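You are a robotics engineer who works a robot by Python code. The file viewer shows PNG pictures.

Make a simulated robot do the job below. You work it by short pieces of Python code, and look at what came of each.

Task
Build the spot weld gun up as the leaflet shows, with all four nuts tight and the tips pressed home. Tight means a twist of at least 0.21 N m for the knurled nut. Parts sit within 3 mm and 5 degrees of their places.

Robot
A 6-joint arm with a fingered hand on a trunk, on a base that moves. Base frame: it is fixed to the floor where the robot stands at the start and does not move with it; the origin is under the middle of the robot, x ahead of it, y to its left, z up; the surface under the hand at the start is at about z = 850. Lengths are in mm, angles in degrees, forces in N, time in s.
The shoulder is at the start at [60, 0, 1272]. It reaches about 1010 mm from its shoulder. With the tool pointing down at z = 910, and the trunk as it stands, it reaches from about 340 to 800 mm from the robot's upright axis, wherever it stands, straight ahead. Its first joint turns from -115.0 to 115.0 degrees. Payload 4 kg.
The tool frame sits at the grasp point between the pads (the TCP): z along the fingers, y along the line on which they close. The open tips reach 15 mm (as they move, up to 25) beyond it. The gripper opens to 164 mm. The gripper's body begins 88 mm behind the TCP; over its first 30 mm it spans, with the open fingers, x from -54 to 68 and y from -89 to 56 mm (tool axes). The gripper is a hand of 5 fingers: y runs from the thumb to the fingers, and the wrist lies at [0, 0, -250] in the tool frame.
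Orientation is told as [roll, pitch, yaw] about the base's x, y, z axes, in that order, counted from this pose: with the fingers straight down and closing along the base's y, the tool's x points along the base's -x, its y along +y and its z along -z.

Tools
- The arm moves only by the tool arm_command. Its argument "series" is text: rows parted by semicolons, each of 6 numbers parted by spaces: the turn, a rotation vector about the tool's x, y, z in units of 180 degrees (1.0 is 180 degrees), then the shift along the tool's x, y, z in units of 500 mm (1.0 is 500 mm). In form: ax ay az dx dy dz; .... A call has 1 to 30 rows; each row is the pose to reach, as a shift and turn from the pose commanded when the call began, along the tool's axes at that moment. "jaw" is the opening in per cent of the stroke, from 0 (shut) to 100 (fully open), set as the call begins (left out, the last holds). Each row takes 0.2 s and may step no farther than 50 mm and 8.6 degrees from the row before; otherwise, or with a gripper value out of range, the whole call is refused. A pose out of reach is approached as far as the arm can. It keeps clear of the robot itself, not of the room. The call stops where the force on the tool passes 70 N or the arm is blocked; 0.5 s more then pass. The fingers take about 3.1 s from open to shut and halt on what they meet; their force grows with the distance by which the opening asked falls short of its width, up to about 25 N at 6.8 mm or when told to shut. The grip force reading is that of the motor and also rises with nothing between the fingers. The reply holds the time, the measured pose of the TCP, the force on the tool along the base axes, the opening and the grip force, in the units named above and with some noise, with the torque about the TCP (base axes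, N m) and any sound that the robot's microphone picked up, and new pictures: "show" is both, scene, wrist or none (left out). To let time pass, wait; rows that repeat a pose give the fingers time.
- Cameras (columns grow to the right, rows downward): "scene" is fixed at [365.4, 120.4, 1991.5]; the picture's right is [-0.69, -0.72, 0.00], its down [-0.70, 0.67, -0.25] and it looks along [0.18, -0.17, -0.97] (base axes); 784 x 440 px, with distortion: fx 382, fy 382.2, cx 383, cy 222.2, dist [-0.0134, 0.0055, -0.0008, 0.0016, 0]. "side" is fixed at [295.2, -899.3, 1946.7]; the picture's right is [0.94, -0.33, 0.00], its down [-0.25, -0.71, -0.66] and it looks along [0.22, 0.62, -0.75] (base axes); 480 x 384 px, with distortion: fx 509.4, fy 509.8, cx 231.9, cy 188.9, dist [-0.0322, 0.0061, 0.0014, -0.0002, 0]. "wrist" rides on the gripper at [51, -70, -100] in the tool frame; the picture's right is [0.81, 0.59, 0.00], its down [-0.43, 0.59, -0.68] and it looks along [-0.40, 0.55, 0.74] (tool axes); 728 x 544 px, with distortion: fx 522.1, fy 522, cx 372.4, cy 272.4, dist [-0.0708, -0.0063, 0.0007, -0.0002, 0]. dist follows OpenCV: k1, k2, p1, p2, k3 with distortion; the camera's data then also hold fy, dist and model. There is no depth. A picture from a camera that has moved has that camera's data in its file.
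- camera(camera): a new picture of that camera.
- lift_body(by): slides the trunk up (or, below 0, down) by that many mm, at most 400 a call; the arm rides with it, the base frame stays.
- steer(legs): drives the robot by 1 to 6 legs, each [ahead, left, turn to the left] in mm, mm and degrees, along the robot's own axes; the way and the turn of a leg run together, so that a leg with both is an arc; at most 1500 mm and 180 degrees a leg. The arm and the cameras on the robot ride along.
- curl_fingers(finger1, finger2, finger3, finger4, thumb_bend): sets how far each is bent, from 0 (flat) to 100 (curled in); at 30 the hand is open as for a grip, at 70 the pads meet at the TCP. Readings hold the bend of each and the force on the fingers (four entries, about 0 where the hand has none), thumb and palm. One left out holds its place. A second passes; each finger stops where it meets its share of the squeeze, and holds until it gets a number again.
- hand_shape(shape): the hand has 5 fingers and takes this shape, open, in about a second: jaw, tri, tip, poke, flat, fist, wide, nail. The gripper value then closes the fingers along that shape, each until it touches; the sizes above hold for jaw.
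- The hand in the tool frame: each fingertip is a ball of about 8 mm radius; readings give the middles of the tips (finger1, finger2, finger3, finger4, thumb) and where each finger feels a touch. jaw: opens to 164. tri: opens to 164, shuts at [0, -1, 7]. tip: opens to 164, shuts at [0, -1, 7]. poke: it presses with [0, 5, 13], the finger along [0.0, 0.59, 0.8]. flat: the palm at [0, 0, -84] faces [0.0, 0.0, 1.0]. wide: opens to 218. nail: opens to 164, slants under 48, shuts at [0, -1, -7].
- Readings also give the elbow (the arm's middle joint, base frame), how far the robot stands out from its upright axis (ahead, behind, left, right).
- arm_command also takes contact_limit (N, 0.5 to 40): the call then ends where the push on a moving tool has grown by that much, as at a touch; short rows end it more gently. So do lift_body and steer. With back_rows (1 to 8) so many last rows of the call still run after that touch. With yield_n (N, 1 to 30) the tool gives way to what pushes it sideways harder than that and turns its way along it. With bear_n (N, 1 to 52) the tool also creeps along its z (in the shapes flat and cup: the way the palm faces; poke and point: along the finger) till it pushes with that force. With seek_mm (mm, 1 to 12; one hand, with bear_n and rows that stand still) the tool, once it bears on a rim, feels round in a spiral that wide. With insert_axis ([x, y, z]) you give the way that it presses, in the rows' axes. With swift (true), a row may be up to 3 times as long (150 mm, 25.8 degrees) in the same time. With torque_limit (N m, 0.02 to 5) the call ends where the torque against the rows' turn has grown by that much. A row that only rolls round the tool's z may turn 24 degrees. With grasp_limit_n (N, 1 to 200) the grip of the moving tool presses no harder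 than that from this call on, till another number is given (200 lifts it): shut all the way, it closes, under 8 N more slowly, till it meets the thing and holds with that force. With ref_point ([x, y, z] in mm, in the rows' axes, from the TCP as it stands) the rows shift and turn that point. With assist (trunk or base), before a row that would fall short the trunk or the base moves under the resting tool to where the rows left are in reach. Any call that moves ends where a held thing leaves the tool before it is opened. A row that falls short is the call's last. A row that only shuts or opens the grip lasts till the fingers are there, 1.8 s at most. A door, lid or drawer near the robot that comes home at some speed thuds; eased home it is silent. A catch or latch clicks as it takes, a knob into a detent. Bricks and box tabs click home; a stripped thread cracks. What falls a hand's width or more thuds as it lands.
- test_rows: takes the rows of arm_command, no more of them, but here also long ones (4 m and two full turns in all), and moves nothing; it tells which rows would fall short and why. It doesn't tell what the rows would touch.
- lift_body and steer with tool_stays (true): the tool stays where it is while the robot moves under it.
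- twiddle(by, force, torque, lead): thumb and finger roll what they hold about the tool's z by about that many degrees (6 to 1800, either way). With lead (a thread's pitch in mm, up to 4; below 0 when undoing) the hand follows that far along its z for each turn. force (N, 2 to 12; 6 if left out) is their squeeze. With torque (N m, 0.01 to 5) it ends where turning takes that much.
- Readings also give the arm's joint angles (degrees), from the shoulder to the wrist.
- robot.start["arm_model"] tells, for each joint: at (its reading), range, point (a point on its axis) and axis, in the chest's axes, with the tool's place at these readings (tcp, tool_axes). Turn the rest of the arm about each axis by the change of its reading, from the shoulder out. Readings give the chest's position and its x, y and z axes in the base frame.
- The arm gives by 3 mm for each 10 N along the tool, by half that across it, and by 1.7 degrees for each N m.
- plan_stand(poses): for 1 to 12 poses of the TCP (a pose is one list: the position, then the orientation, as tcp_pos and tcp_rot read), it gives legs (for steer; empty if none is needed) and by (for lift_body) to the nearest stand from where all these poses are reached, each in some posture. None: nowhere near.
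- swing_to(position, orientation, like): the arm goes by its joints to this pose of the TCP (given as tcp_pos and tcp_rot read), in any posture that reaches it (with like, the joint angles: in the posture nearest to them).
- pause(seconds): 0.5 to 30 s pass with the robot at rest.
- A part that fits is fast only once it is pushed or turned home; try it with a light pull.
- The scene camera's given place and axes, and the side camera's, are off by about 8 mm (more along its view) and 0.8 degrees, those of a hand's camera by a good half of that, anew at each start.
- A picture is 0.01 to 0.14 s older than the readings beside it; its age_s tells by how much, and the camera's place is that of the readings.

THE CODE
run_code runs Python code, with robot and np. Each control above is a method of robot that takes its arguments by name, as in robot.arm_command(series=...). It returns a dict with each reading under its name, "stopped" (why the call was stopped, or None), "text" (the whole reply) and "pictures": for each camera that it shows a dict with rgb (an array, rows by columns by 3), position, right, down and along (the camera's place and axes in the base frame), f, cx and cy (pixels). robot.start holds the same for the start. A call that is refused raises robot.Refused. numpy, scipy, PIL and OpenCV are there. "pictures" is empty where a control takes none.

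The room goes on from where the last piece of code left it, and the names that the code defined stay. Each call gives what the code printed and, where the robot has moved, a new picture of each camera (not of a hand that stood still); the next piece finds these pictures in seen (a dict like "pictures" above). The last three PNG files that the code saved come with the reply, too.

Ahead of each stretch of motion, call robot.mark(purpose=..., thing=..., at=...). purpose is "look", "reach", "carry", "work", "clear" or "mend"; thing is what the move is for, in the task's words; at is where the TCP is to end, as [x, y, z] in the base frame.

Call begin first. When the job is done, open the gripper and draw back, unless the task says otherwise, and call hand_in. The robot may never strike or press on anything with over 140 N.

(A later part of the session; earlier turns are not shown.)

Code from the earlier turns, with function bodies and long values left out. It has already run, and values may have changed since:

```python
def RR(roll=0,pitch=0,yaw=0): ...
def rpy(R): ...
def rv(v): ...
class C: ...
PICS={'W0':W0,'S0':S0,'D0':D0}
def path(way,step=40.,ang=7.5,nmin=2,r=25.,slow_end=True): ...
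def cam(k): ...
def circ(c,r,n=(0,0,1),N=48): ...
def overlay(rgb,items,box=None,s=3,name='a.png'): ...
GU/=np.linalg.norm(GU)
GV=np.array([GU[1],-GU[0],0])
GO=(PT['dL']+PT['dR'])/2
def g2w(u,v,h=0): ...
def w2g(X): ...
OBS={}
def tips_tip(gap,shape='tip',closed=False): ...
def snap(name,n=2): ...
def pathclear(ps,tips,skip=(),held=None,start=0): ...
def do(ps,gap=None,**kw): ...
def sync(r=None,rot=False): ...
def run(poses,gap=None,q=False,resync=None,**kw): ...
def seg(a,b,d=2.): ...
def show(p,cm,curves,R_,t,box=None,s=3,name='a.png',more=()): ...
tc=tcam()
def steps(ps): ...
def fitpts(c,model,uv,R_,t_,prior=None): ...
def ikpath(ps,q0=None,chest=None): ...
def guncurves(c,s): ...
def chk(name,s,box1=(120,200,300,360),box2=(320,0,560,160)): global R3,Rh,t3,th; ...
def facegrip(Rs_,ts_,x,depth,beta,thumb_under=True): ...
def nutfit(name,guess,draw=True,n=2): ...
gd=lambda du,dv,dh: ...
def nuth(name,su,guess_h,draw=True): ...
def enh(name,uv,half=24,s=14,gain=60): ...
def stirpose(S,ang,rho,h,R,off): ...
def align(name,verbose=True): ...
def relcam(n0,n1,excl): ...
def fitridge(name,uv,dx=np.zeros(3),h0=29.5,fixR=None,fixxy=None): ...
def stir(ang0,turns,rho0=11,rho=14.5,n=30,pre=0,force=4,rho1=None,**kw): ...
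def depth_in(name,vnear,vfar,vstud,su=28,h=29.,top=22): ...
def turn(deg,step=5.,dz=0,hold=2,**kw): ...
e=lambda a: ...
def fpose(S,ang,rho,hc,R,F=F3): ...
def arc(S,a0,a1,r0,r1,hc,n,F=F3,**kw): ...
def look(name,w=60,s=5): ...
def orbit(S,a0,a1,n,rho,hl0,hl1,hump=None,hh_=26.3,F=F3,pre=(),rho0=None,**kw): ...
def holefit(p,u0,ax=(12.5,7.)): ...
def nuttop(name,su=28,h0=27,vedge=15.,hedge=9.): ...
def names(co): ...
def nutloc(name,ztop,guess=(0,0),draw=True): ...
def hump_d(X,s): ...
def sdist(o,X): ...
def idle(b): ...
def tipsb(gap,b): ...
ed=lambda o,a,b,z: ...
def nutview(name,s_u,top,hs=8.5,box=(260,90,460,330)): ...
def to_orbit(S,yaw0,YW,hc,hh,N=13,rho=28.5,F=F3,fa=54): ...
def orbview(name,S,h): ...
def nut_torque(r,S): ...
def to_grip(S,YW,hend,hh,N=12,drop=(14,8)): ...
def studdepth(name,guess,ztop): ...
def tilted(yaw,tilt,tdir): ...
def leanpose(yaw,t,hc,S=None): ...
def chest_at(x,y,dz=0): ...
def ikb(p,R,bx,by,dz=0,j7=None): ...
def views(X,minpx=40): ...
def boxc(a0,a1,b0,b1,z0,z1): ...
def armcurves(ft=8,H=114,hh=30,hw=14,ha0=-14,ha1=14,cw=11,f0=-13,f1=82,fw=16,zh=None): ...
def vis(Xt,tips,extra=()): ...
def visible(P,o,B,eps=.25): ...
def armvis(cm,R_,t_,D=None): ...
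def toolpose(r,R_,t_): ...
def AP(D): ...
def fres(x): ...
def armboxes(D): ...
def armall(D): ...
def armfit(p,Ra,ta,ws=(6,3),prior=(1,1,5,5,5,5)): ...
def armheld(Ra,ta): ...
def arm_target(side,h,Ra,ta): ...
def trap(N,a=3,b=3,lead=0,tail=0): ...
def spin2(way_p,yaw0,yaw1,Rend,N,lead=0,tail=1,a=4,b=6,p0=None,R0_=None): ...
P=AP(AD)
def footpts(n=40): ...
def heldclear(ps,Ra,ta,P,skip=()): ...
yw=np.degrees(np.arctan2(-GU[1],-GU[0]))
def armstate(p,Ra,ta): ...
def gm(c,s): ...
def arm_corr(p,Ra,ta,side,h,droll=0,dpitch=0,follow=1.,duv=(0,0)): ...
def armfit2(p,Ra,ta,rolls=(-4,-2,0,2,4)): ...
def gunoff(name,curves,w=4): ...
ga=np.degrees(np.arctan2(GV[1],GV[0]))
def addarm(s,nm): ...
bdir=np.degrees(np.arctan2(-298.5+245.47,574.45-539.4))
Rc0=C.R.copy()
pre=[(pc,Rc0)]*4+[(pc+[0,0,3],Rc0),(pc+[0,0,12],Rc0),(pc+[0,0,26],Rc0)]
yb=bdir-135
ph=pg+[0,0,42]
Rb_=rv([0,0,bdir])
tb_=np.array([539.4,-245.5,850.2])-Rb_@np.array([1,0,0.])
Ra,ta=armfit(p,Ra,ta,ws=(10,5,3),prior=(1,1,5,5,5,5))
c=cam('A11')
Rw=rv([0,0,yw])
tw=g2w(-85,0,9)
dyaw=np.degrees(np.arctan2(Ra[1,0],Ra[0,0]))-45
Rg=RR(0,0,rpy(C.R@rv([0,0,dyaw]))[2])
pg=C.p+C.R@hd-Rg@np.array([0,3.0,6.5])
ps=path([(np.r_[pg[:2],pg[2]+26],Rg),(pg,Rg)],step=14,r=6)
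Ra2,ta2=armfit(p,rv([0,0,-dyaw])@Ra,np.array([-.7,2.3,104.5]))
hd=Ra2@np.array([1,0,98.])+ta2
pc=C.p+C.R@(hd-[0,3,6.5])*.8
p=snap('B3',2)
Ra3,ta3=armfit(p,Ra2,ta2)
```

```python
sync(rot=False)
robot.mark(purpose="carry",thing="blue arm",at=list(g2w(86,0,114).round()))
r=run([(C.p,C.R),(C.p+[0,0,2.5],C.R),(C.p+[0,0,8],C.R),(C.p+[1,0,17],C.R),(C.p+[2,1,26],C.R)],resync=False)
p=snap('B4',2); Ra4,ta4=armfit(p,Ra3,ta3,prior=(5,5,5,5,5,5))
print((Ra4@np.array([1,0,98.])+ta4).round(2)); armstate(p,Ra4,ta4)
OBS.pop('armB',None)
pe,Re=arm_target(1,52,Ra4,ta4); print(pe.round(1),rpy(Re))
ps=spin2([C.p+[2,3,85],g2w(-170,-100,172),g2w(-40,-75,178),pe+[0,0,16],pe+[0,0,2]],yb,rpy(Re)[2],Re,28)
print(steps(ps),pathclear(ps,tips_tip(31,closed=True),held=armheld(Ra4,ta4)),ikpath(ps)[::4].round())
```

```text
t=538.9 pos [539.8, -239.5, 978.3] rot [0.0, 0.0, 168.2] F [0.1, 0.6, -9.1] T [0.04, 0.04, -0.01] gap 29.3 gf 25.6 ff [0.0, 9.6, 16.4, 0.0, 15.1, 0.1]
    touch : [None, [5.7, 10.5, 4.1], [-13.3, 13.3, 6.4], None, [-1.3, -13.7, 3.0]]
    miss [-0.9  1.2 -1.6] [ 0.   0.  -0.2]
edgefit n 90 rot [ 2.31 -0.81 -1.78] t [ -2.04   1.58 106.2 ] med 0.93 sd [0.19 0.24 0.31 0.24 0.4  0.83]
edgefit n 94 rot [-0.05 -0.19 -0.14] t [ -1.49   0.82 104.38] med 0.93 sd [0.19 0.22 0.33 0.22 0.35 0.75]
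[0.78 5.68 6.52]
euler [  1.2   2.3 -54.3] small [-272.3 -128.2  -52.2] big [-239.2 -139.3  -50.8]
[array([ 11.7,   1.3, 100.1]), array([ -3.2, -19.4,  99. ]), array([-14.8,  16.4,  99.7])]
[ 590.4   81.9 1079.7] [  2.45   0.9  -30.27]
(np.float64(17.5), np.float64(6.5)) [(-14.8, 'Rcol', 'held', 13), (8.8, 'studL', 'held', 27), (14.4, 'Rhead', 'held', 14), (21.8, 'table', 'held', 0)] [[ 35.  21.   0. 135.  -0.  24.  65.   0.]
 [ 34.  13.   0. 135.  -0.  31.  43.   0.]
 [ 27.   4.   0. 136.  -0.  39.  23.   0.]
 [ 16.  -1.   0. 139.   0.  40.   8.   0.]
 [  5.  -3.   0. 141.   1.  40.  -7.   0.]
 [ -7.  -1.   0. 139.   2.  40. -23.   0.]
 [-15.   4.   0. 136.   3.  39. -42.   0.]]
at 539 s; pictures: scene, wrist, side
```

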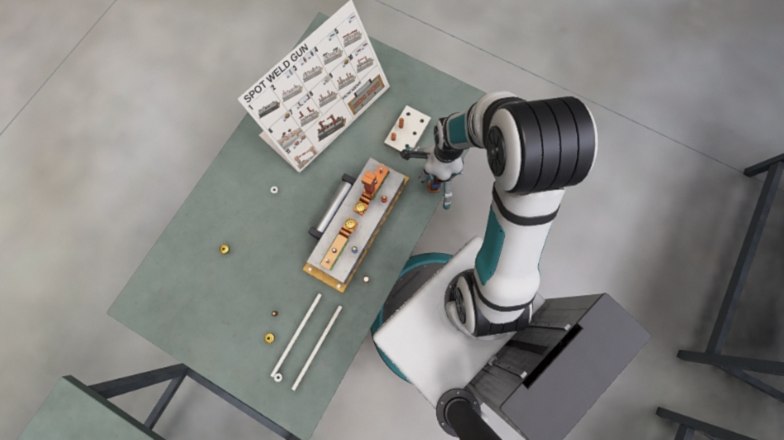

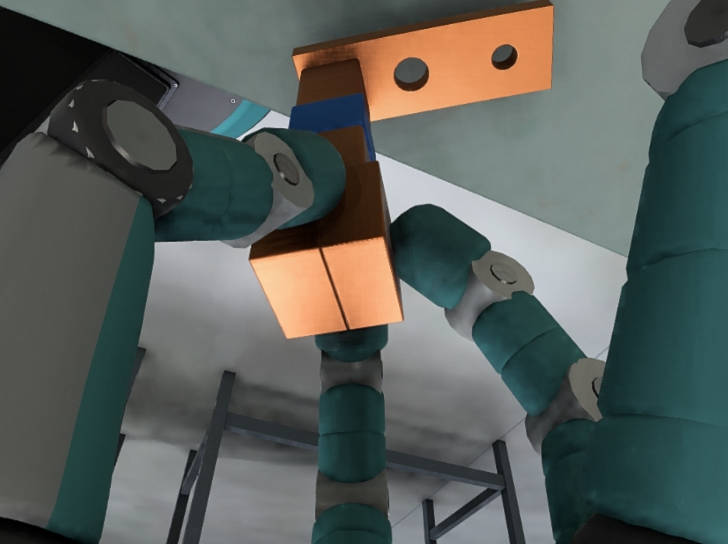

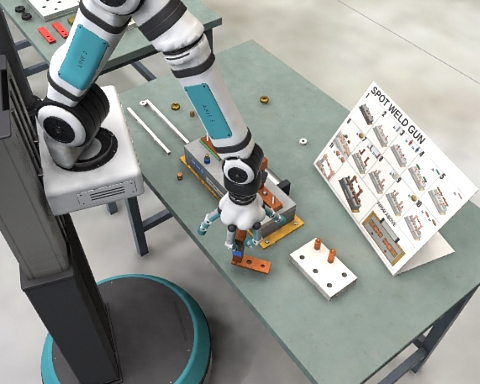

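```python
ob=dict(t0p=(249,258),t1p=(388,236),t1m=(403,320),t0m=(287,338),u1p=(380,161),f1p=(554,5),f1m=(550,88),sm=(504,57),bg=(411,73),f0p=(292,57))
Ra4,ta4=fitpts(tc,[P[k] for k in ob],list(ob.values()),rv([0,0,-18])@Ra3,ta3,prior=[50]*6)
Ra4,ta4=armfit(p,Ra4,ta4,ws=(3,2),prior=(5,5,5,5,5,5)); armstate(p,Ra4,ta4); print((Ra4@np.array([1,0,98.])+ta4).round(2),r['fingertips'])
for T in r['touch']:
    if T is not None: print((Ra4.T@(np.array(T)-ta4)).round(1))
p2=snap('B4b',2); Rb,tb=armfit(p2,Ra4,ta4,ws=(2,),prior=(5,5,5,5,5,5))
show(p2,tc,armvis(tc,Ra4,ta4),Ra4,ta4,(220,0,600,400),2.8,'a.png')
print(robot.start.keys())
```

```text
res [ 1.2  0.8 -1.8 -0.1  1.3  0.3  0.7 -0.1 -1.3 -1.4 -0.1  0.1  0.5  0.9  0.3  0.3  0.2  1.3 -0.9 -1.9]
edgefit n 384 rot [-0.    0.16 -0.37] t [ -9.41  -4.14 103.66] med 0.26 sd [0.07 0.08 0.09 0.06 0.09 0.21]
edgefit n 384 rot [-0.02 -0.02  0.01] t [ -9.4   -4.15 103.62] med 0.29 sd [0.06 0.08 0.09 0.06 0.1  0.22]
euler [  2.2   1.7 -37.2] small [-255.4 -115.5  -50.7] big [-226.9 -135.9  -49.7]
[array([21.1, -2.6, 99.7]), array([  0.8, -18.1,  98.7]), array([ 0.3, 19.6, 99.2])]
[-7.49  0.92  5.77] [[100.2, -32.4, -0.2], [9.6, 12.0, 4.8], [-15.4, 17.2, 5.8], [-89.0, -30.0, 4.5], [0.3, -17.0, 3.8]]
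[ 17.   -2.9 100.3]
[  1.1 -13.7  97.9]
[  0.2  16.  100.1]
edgefit n 386 rot [0.03 0.02 0.03] t [ -9.4   -4.16 103.64] med 0.27 sd [0.07 0.08 0.09 0.07 0.09 0.21]
dict_keys(['stopped', 'text', 't', 'tcp_pos', 'tcp_rot', 'ft_force', 'torque', 'finger_gap', 'gripper_force', 'shape', 'bend', 'finger forces', 'fingertips', 'joint angles', 'elbow', 'trunk travel left (down, up)', 'robot x, y, heading', 'stands out', 'chest position', 'chest axes', 'pictures', 'arm_model'])
at 539 s; pictures: a.png
```

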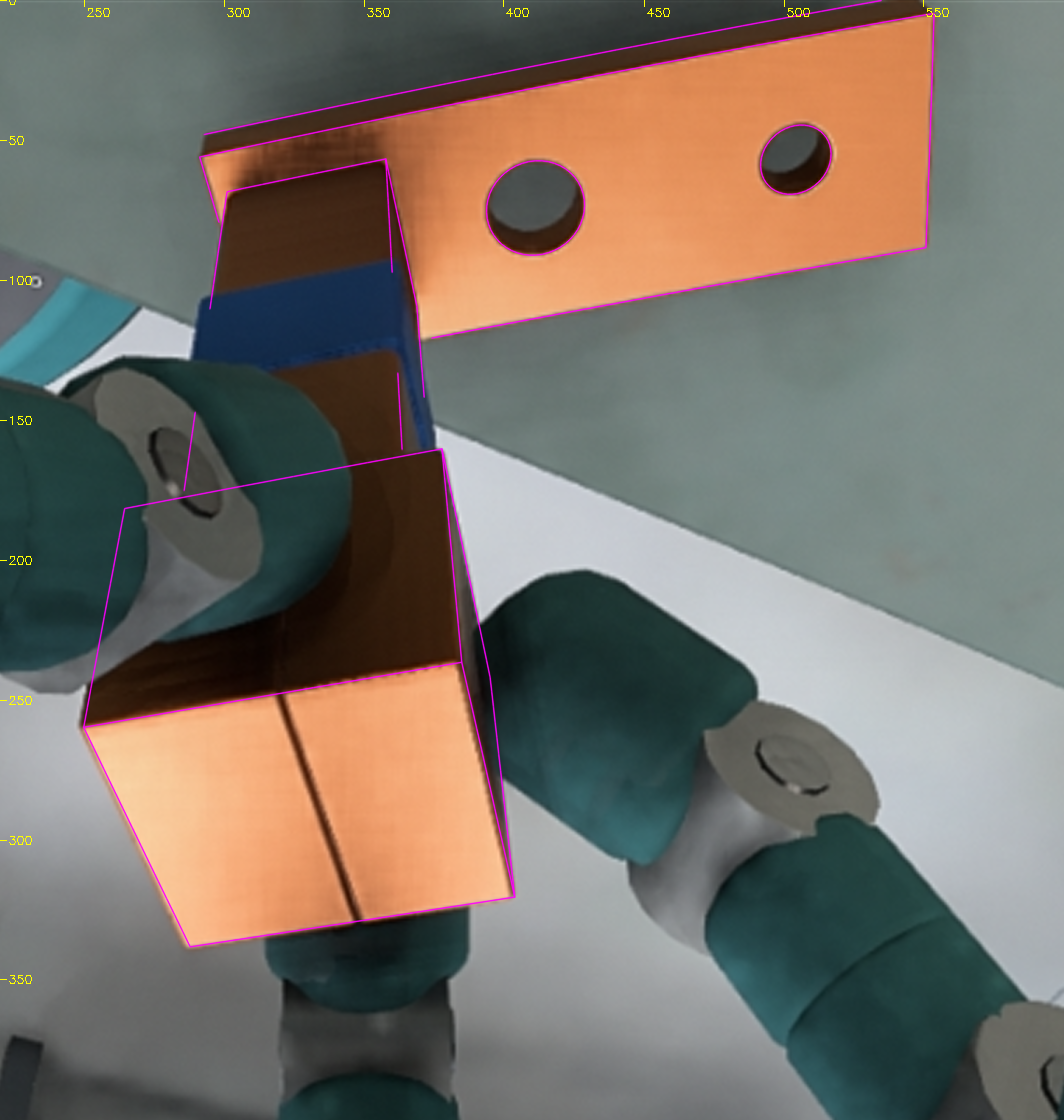

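```python
pe,Re=arm_target(1,54,Ra4,ta4); print(pe.round(1),rpy(Re))
ps=spin2([g2w(-270,-110,110),g2w(-235,20,168),g2w(-90,105,175),g2w(50,60,176),pe+[0,0,12],pe+[0,0,2]],yb,rpy(Re)[2],Re,30)
print(steps(ps),pathclear(ps,tips_tip(31,closed=True),held=armheld(Ra4,ta4)),ikpath(ps)[::4].round())
print(np.array([w2g(x[0]) for x in ps[::3]]).round())
```

```text
[ 586.7   92.1 1081.3] [  2.71   0.59 -47.36]
(np.float64(22.7), np.float64(5.4)) [(10.7, 'studL', 'held', 29), (23.0, 'table', 'held', 0), (30.0, 'dowL', 'held', 29), (33.1, 'studR', 'held', 12)] [[ 35.  22.   0. 134.  -0.  24.  65.   0.]
 [ 33.  20.   0. 126.  -1.  33.  48.   0.]
 [ 25.  20.   0. 117.  -1.  42.  34.   0.]
 [ 15.  21.   0. 113.  -0.  45.  23.   0.]
 [  5.  19.   0. 113.  -0.  46.  11.   0.]
 [ -6.  15.   0. 119.   1.  44.  -0.   0.]
 [-14.   8.   0. 129.   2.  41. -14.   0.]
 [-18.   5.   0. 136.   3.  38. -26.   0.]]
[[-214. -145.   59.]
 [-239. -121.   86.]
 [-249.  -67.  125.]
 [-227.   -9.  151.]
 [-183.   41.  166.]
 [-125.   75.  173.]
 [ -58.   85.  175.]
 [   8.   68.  175.]
 [  63.   30.  173.]
 [  89.    0.  166.]]
at 539 s; pictures: none, as the robot has not moved
```

```python
ps=spin2([g2w(-215,-135,125),g2w(-222,15,168),g2w(-85,100,175),g2w(50,55,176),pe+[0,0,12],pe+[0,0,2]],yb,rpy(Re)[2],Re,30)
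cl=pathclear(ps,tips_tip(31,closed=True),held=armheld(Ra4,ta4)); print(steps(ps),cl); assert cl[0][0]>8
r=do(ps,resync=False)
p=snap('B5',2); Ra5,ta5=armfit2(p,Ra4,ta4); armstate(p,Ra5,ta5); c5=cam('B5')
show(p,tc,armvis(tc,Ra5,ta5),Ra5,ta5,(220,0,620,400),2.8,'a.png',more=gm(c5,1))
```

```text
(np.float64(21.6), np.float64(5.4)) [(10.7, 'studL', 'held', 29), (22.5, 'studR', 'held', 12), (23.3, 'table', 'held', 0), (30.0, 'dowL', 'held', 29)]
t=546.2 pos [587.8, 91.5, 1083.1] rot [2.9, 0.6, -47.9] F [0.0, 0.0, -7.2] T [0.01, 0.05, -0.03] gap 29.3 gf 24.6 ff [0.0, 4.6, 19.4, 0.1, 18.3, 0.0]
    touch : [None, [3.1, 12.6, 3.5], [-10.2, 13.2, 5.1], None, [-2.8, -13.7, 5.2]]
    miss [ 1.1 -0.6 -0.2] [ 0.1 -0.1 -0.5]
score 98.4 -2
euler [ -3.3   3.3 105.8] small [141.8   5.8  51.7] big [106.8   5.   53.7]
[array([ 22.3,  -8.7, 100.8]), array([  4.7, -18. ,  99.6]), array([ 0.3, 18.9, 99.4])]
at 546 s; pictures: scene, wrist, side, a.png
```

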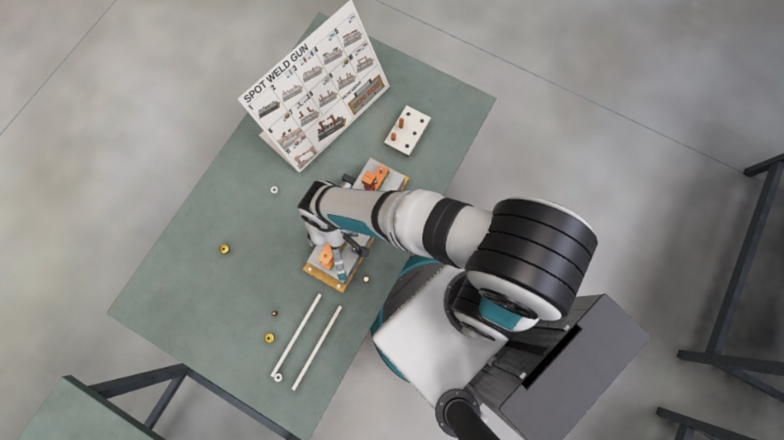

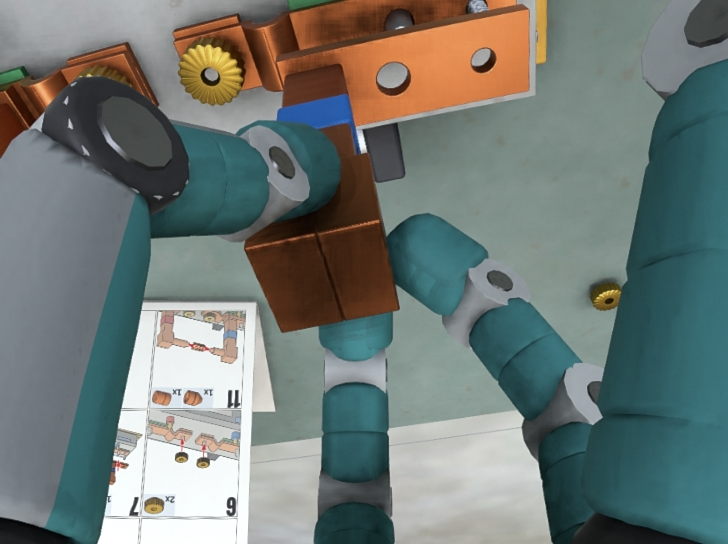

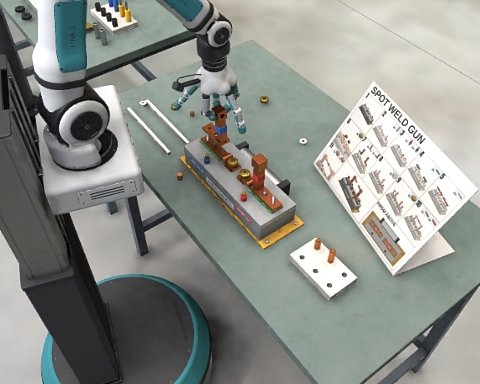

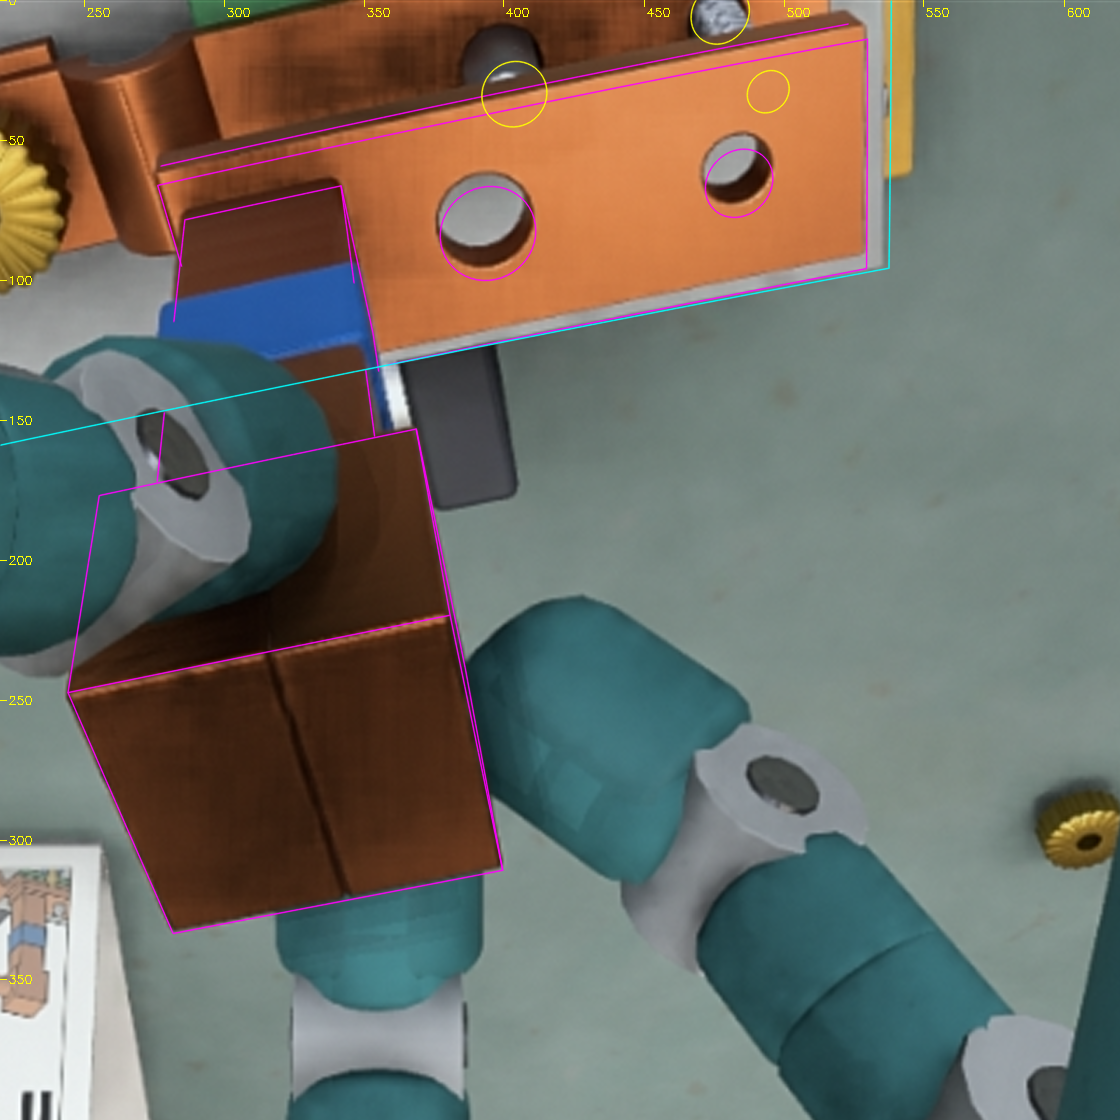

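```python
ob={k:(220+x/2.8,y/2.8) for k,(x,y) in dict(t0p=(68,693),t1p=(449,616),t1m=(502,870),t0m=(173,933),u1p=(416,429),f1p=(866,26),f1m=(865,254),sm=(737,167),bg=(485,220)).items()}
Ra5,ta5=fitpts(tc,[P[k] for k in ob],list(ob.values()),Ra5,ta5,prior=[50]*6)
Ra5,ta5=armfit(p,Ra5,ta5,ws=(2,2),prior=(5,5,5,5,5,5)); armstate(p,Ra5,ta5)
cv=[seg(g2w(180,-30,0),g2w(180,50,0)),seg(g2w(85,55,0),g2w(175,55,0)),circ(g2w(28,0,24.4),4.3)]
off=gunoff('B5',cv,3); print(off)
show(p,tc,armvis(tc,Ra5,ta5),Ra5,ta5,(160,0,580,200),2.8,'a.png',more=gm(c5,1)+[(c5,circ(g2w(28,0,24.4),4.3),(255,255,0))])
```

```text
res [-0.1  0.9  0.4  0.6 -0.  -0.6  0.  -0.5 -0.4 -1.2  0.3 -0.6 -0.1  0.3  0.1  1.  -0.1  0.3]
edgefit n 372 rot [-0.2  -0.13 -0.23] t [-16.57  -5.99 103.79] med 0.38 sd [0.07 0.08 0.09 0.07 0.11 0.27]
edgefit n 373 rot [-0.   -0.02 -0.  ] t [-16.58  -5.99 103.78] med 0.29 sd [0.06 0.08 0.09 0.07 0.11 0.27]
euler [ -2.5   3.4 106. ] small [141.8   3.8  51.6] big [106.8   3.1  53.7]
[array([ 22.1,  -9.2, 100.8]), array([  4.5, -18.5,  99.8]), array([ 0.2, 18.5, 99. ])]
edgefit n 112 rot [-0.  0.  0.] t [618.33   4.32 922.92] med 0.44 sd [0.01 0.01 0.02 0.18 0.12 0.33]
[-1.06 -0.02 -0.57]
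at 546 s; pictures: a.png
```

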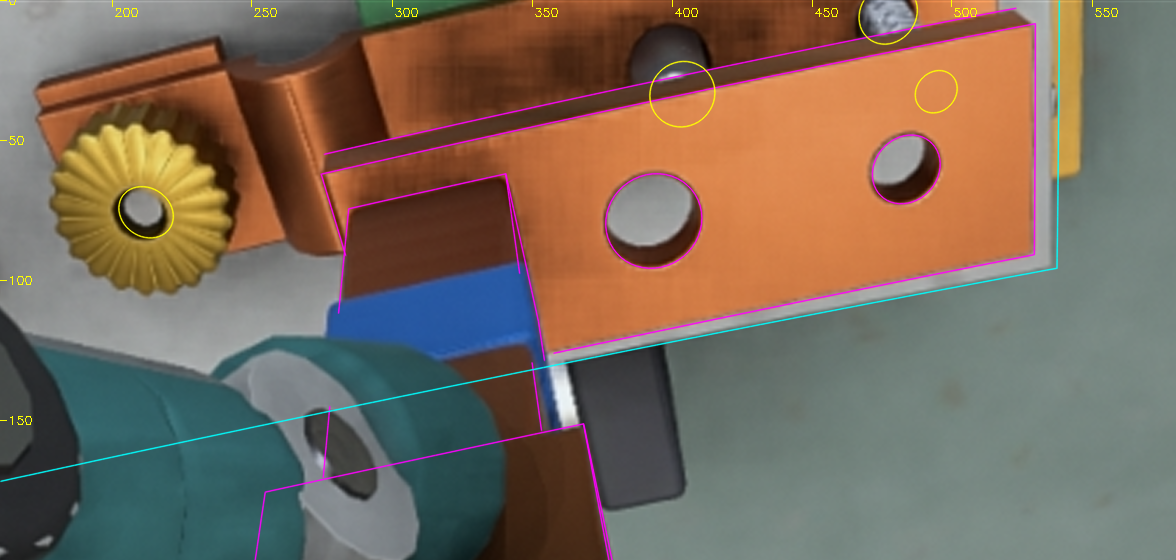

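```python
pin=np.array([2,0,99.5])
pe,Re=arm_corr(p,Ra5,ta5,1,48.,droll=2.5,dpitch=-2.2,duv=off[:2]*.7)
ps=path([(pe,Re)],step=3,ang=1.5,nmin=4); print(len(ps),(pe-C.p).round(1))
r=run(ps,resync=False)
p=snap('B6',2); Ra6,ta6=armfit(p,Ra5,ta5,ws=(3,2,2),prior=(5,5,5,5,5,5)); armstate(p,Ra6,ta6); c6=cam('B6')
off=gunoff('B6',cv,3); print(off)
show(p,tc,armvis(tc,Ra6,ta6),Ra6,ta6,(160,0,580,200),2.8,'a.png',more=gm(c6,1)+[(c6,circ(g2w(28,0,24.4),4.3),(255,255,0))])
```

```text
4 [ 0.8  3.6 -6.5]
t=547.5 pos [587.4, 97.3, 1077.1] rot [1.8, 3.5, -46.6] F [0.3, -0.1, -8.5] T [0.02, -0.01, 0.03] gap 29.8 gf 24.9 ff [0.0, 3.5, 19.6, 0.0, 18.3, 0.1]
    touch : [None, [1.4, 11.4, 4.2], [-11.1, 12.9, 5.4], None, [-2.2, -14.3, 3.6]]
    miss [-0.1  1.5  0.3] [ 0.1 -0.4 -0.3]
edgefit n 364 rot [ 0.62 -1.4   0.22] t [-19.2   -7.07 103.48] med 0.35 sd [0.08 0.08 0.1  0.08 0.1  0.27]
edgefit n 362 rot [ 0.18 -0.28  0.15] t [-19.86  -7.29 103.77] med 0.31 sd [0.07 0.08 0.09 0.07 0.12 0.3 ]
edgefit n 359 rot [ 0.   -0.01  0.02] t [-19.85  -7.33 103.7 ] med 0.43 sd [0.07 0.08 0.09 0.07 0.13 0.31]
euler [ -0.2   3.2 107.1] small [147.9   0.4  45.1] big [113.    0.3  47.1]
[array([ 22.4,  -8.8, 101.8]), array([  4.1, -19.2,  99.7]), array([  0.1,  19.6, 101. ])]
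edgefit n 113 rot [0.   0.   0.36] t [617.8    6.57 923.57] med 0.21 sd [0.01 0.01 0.08 0.16 0.09 0.23]
[1.25 0.14 0.09]
at 547 s; pictures: scene, wrist, side, a.png
```

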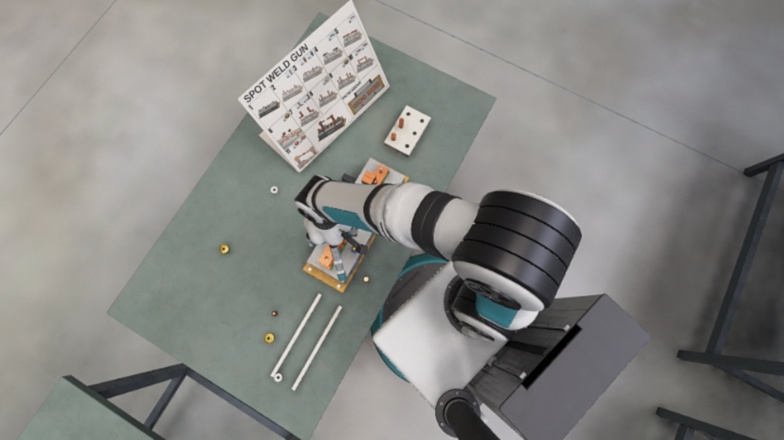

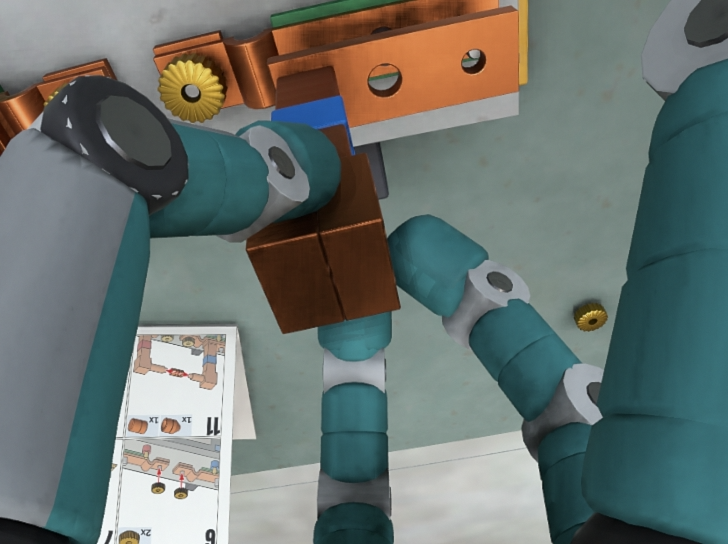

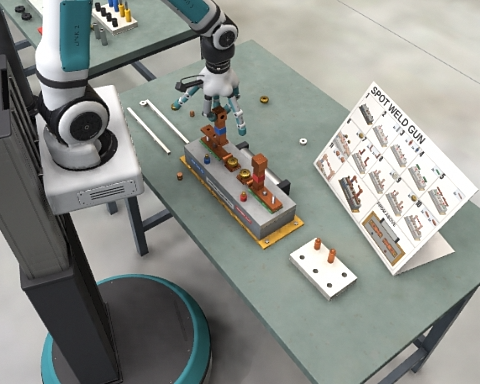

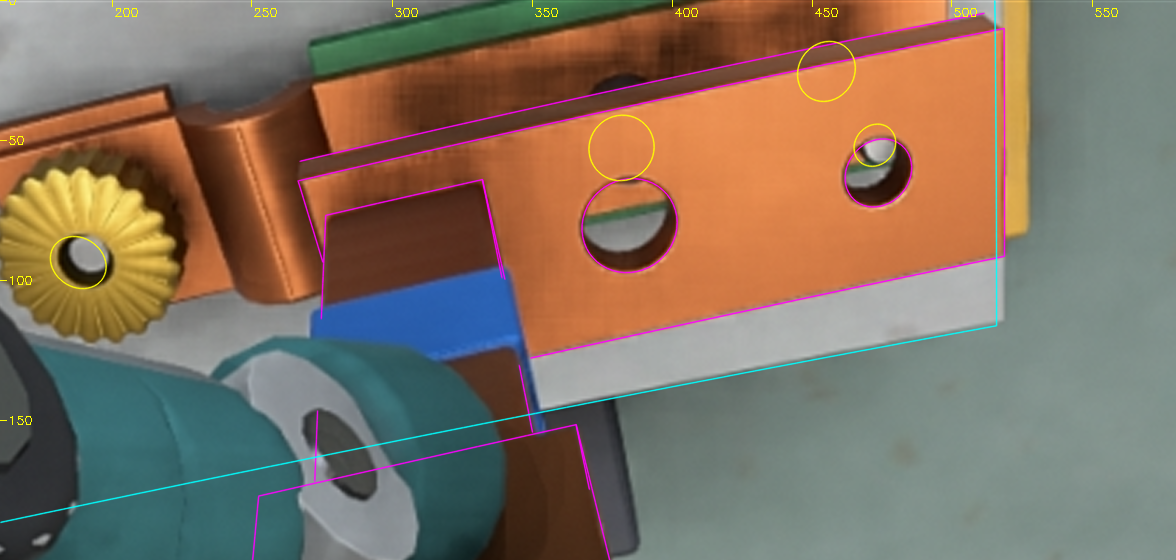

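```python
d=GU*3.1+GV*-.4; pe=C.p+d
ps=[(C.p+d*.4+[0,0,.4],C.R),(C.p+d*.85+[0,0,.4],C.R),(pe,C.R)]+[(pe-[0,0,z],C.R) for z in(.7,2,4,7,11,15)]
r=run(ps,resync=False,contact_limit=3)
p=snap('B7',2); Ra7,ta7=armfit(p,Ra6,ta6,ws=(3,2,2),prior=(5,5,5,5,5,5)); armstate(p,Ra7,ta7); c7=cam('B7')
off=gunoff('B7',cv,3); print(off)
show(p,tc,armvis(tc,Ra7,ta7),Ra7,ta7,(160,0,580,200),2.8,'a.png',more=gm(c7,1)+[(c7,circ(g2w(28,0,24.4),4.3),(255,255,0))])
```

```text
t=549.5 pos [587.1, 99.7, 1073.5] rot [1.8, 3.5, -46.6] F [0.2, 0.0, -9.2] T [0.03, 0.02, -0.02] gap 29.3 gf 25.3 ff [0.1, 2.4, 19.2, 0.0, 19.2, 0.0]
   STOPPED: stopped in row 8: the force on the tool changed by as much as was asked; the commanded pose now lies on the row's line, as far along as the tool got
    touch : [None, [1.7, 12.5, 3.9], [-10.5, 11.5, 5.0], None, [-2.1, -15.0, 5.2]]
    miss [ 0.9  1.1 11.7] [ 0.1 -0.4 -0.3]
edgefit n 357 rot [-0.37  0.41  0.38] t [-19.24  -7.11 103.74] med 0.3 sd [0.06 0.08 0.09 0.08 0.11 0.25]
edgefit n 358 rot [0.01 0.   0.  ] t [-19.24  -7.11 103.74] med 0.45 sd [0.07 0.08 0.1  0.08 0.12 0.28]
edgefit n 358 rot [0.02 0.02 0.03] t [-19.25  -7.12 103.8 ] med 0.43 sd [0.07 0.08 0.09 0.08 0.11 0.27]
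euler [ -0.3   2.6 106.6] small [151.    1.2  42.1] big [116.    0.9  43.7]
[array([ 22.8,  -8.8, 101.6]), array([  4. , -18.3,  99.8]), array([  0.5,  19.4, 100.1])]
edgefit n 93 rot [-0.  0.  0.] t [620.03   4.96 920.48] med 0.3 sd [0.01 0.01 0.01 0.32 0.17 0.58]
[-0.95  1.79 -3.01]
at 549 s; pictures: scene, wrist, side, a.png
```

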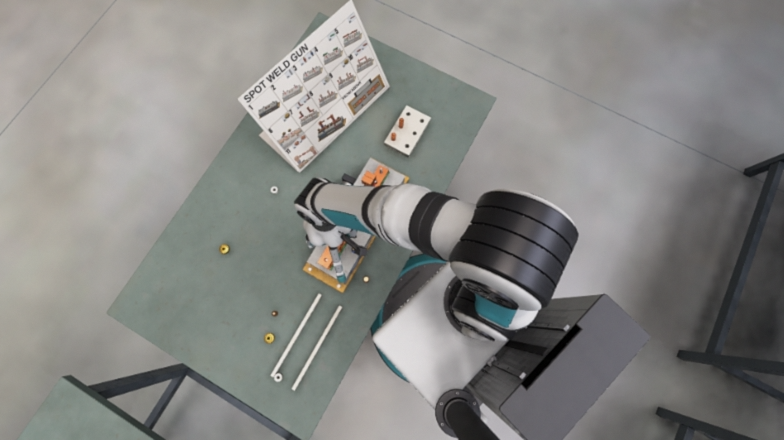

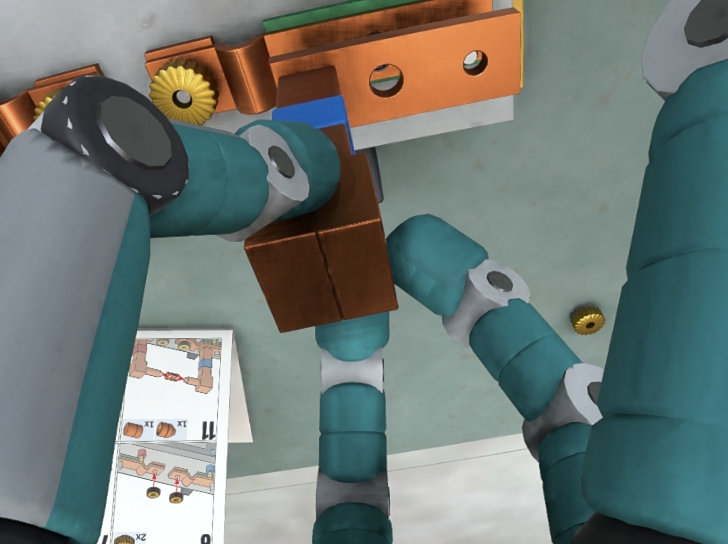

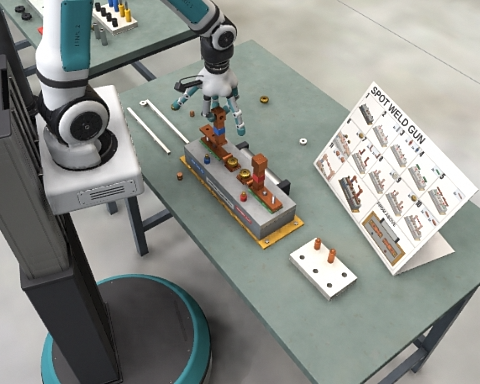

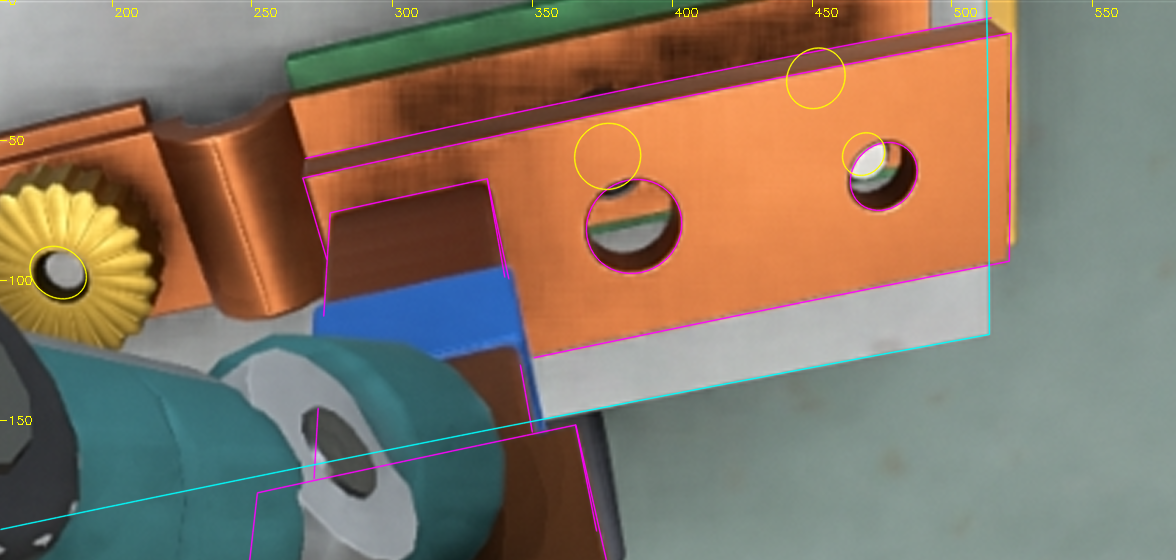

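```python
overlay(p['rgb'],[(tc,circ(np.array([65,0,0]),4.7)@Ra7.T+ta7,(255,0,255)),(tc,circ(np.array([65,0,7.8]),4.7)@Ra7.T+ta7,(255,0,255)),(c7,circ(g2w(150,0,43.5),3),(255,255,0))],(450,35,500,85),16,'a.png')
overlay(p['rgb'],[],(450,35,500,85),16,'b.png');
```

```text
at 549 s; pictures: a.png, b.png
```

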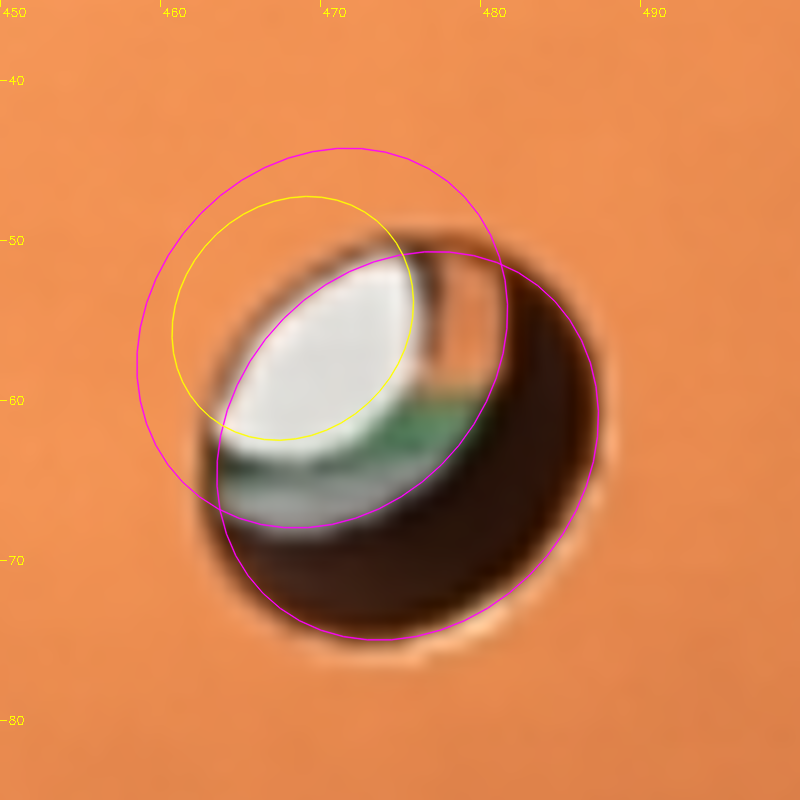

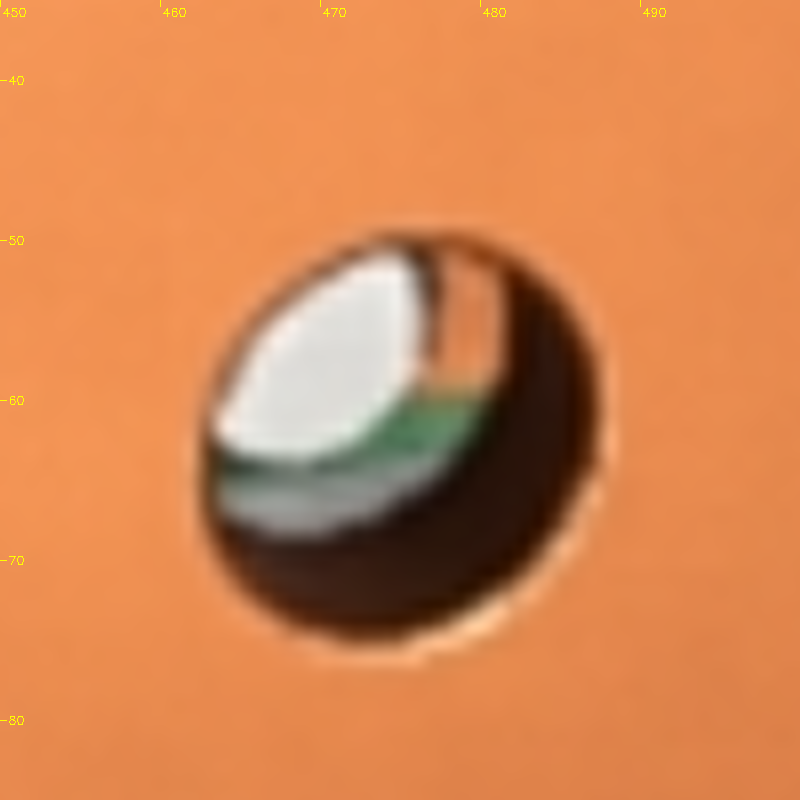

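```python
sync(); d=GU*-.9+GV*-.4; pe=C.p+d
ps=[(C.p+d*.7,C.R),(pe-[0,0,.5],C.R)]+[(pe-[0,0,z],C.R) for z in(2,4,7,10,13)]
r=run(ps,resync=False,contact_limit=4)
p=snap('B8',2); Ra8,ta8=armfit(p,Ra7,ta7,ws=(3,2),prior=(5,5,5,5,5,5)); armstate(p,Ra8,ta8); c8=cam('B8')
show(p,tc,armvis(tc,Ra8,ta8),Ra8,ta8,(160,0,580,200),2.8,'a.png',more=gm(c8,1)+[(c8,circ(g2w(28,0,24.4),4.3),(255,255,0))])
```

```text
t=551.4 pos [586.0, 97.6, 1061.8] rot [1.7, 3.6, -46.6] F [0.0, 0.9, -8.0] T [0.06, 0.04, 0.0] gap 29.3 gf 25.2 ff [0.0, 1.7, 19.3, 0.0, 19.4, 0.0]
    touch : [None, [1.7, 11.9, 4.5], [-11.4, 13.0, 5.1], None, [-2.4, -15.9, 4.6]]
    miss [-1.  -0.9 -1.4] [ 0.1 -0.2 -0.3]
edgefit n 365 rot [-0.14 -0.35  0.02] t [-19.68  -7.11 103.68] med 0.46 sd [0.06 0.08 0.1  0.08 0.11 0.26]
edgefit n 362 rot [0.03 0.01 0.01] t [-19.69  -7.12 103.71] med 0.46 sd [0.06 0.08 0.09 0.08 0.11 0.25]
euler [ -0.4   2.8 106.6] small [149.   -0.5  30.2] big [114.   -0.8  31.9]
[array([ 22.8,  -9. , 101.6]), array([  4. , -18.5,  99.7]), array([  0.5,  19.1, 100.1])]
at 551 s; pictures: scene, wrist, side, a.png
```

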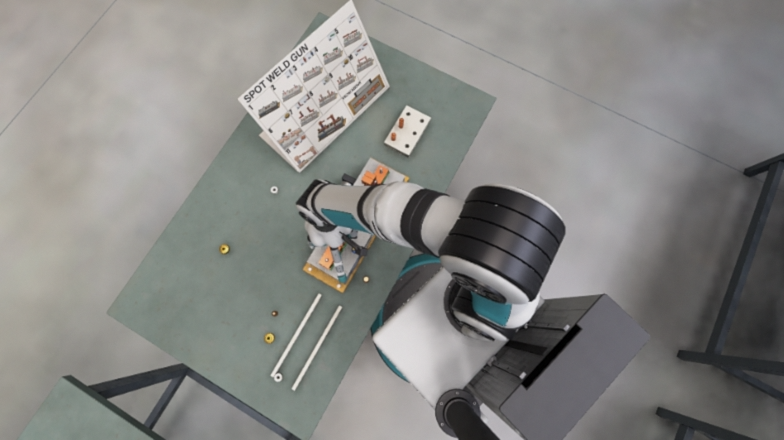

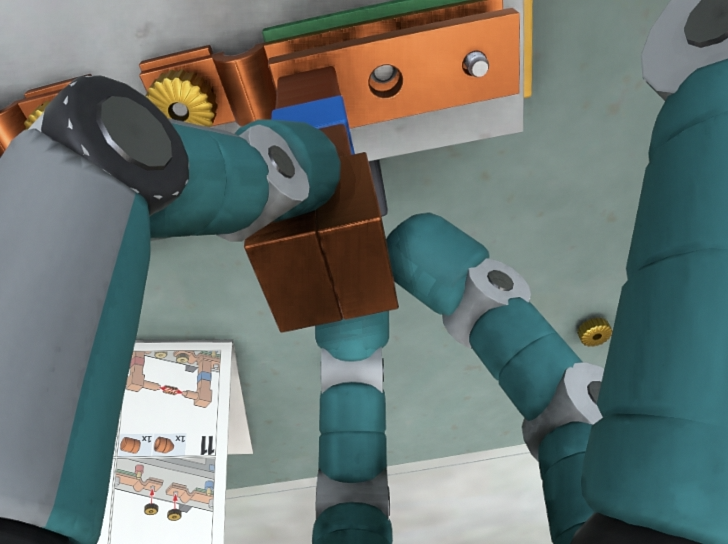

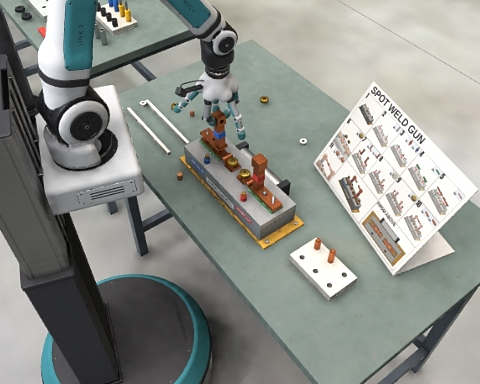

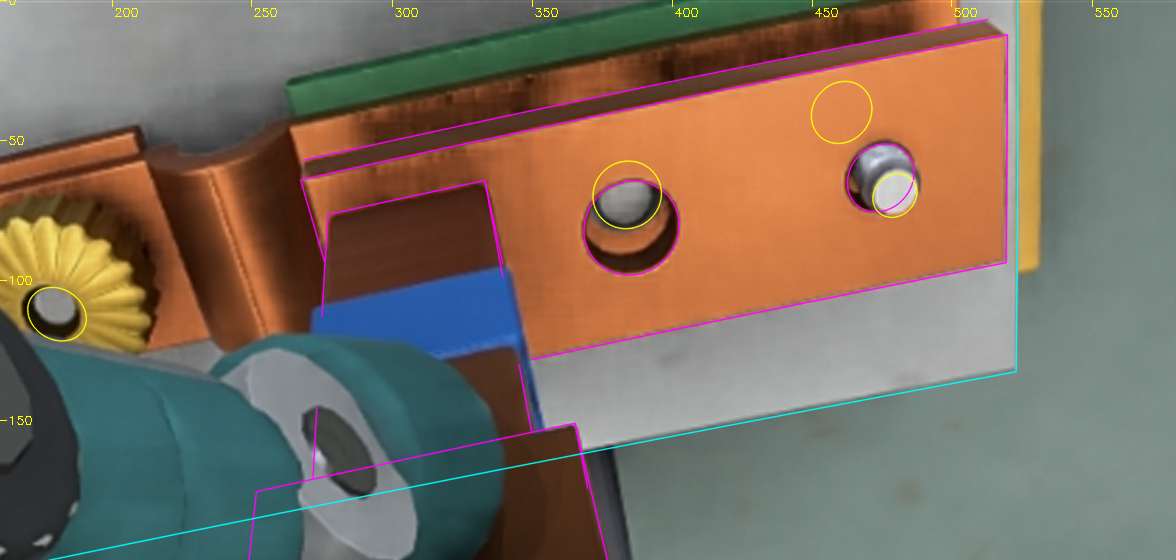

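```python
ps=[(C.p+GU*(.5-4.6*q)+GV*.4-[0,0,z],C.R) for z,q in zip((2,4.5,7,10,13.5,17,20,22.5,24.5,26,26),(0,0,0,.05,.2,.45,.7,.9,1,1,1))]
r=run(ps,resync=False,contact_limit=13)
p=snap('B9',2); Ra9,ta9=armfit2(p,Ra8,ta8); armstate(p,Ra9,ta9); c9=cam('B9')
show(p,tc,armvis(tc,Ra9,ta9),Ra9,ta9,(160,0,580,200),2.8,'a.png',more=gm(c9,1)+[(c9,circ(g2w(28,0,24.4),4.3),(255,255,0))])
```

```text
t=554.1 pos [588.9, 94.3, 1039.3] rot [1.8, 3.3, -46.6] F [0.4, -0.4, 2.6] T [0.01, -0.02, -0.05] gap 29.7 gf 24.6 ff [0.0, 2.0, 21.4, 0.0, 21.8, 0.0]
    touch : [None, [1.9, 10.8, 3.8], [-11.2, 12.5, 4.5], None, [-1.9, -13.7, 4.5]]
    miss [ 0.3 -0.4  2.1] [-0.  -0.5 -0.3]
score 126.5 0
euler [  0.1   0.1 106.5] small [149.9   1.1  11.6] big [114.9   0.6  11.6]
[array([ 22.6,  -6.6, 101.6]), array([  4. , -18.2,  98.9]), array([ 0.4, 19. , 99.7])]
at 554 s; pictures: scene, wrist, side, a.png
```

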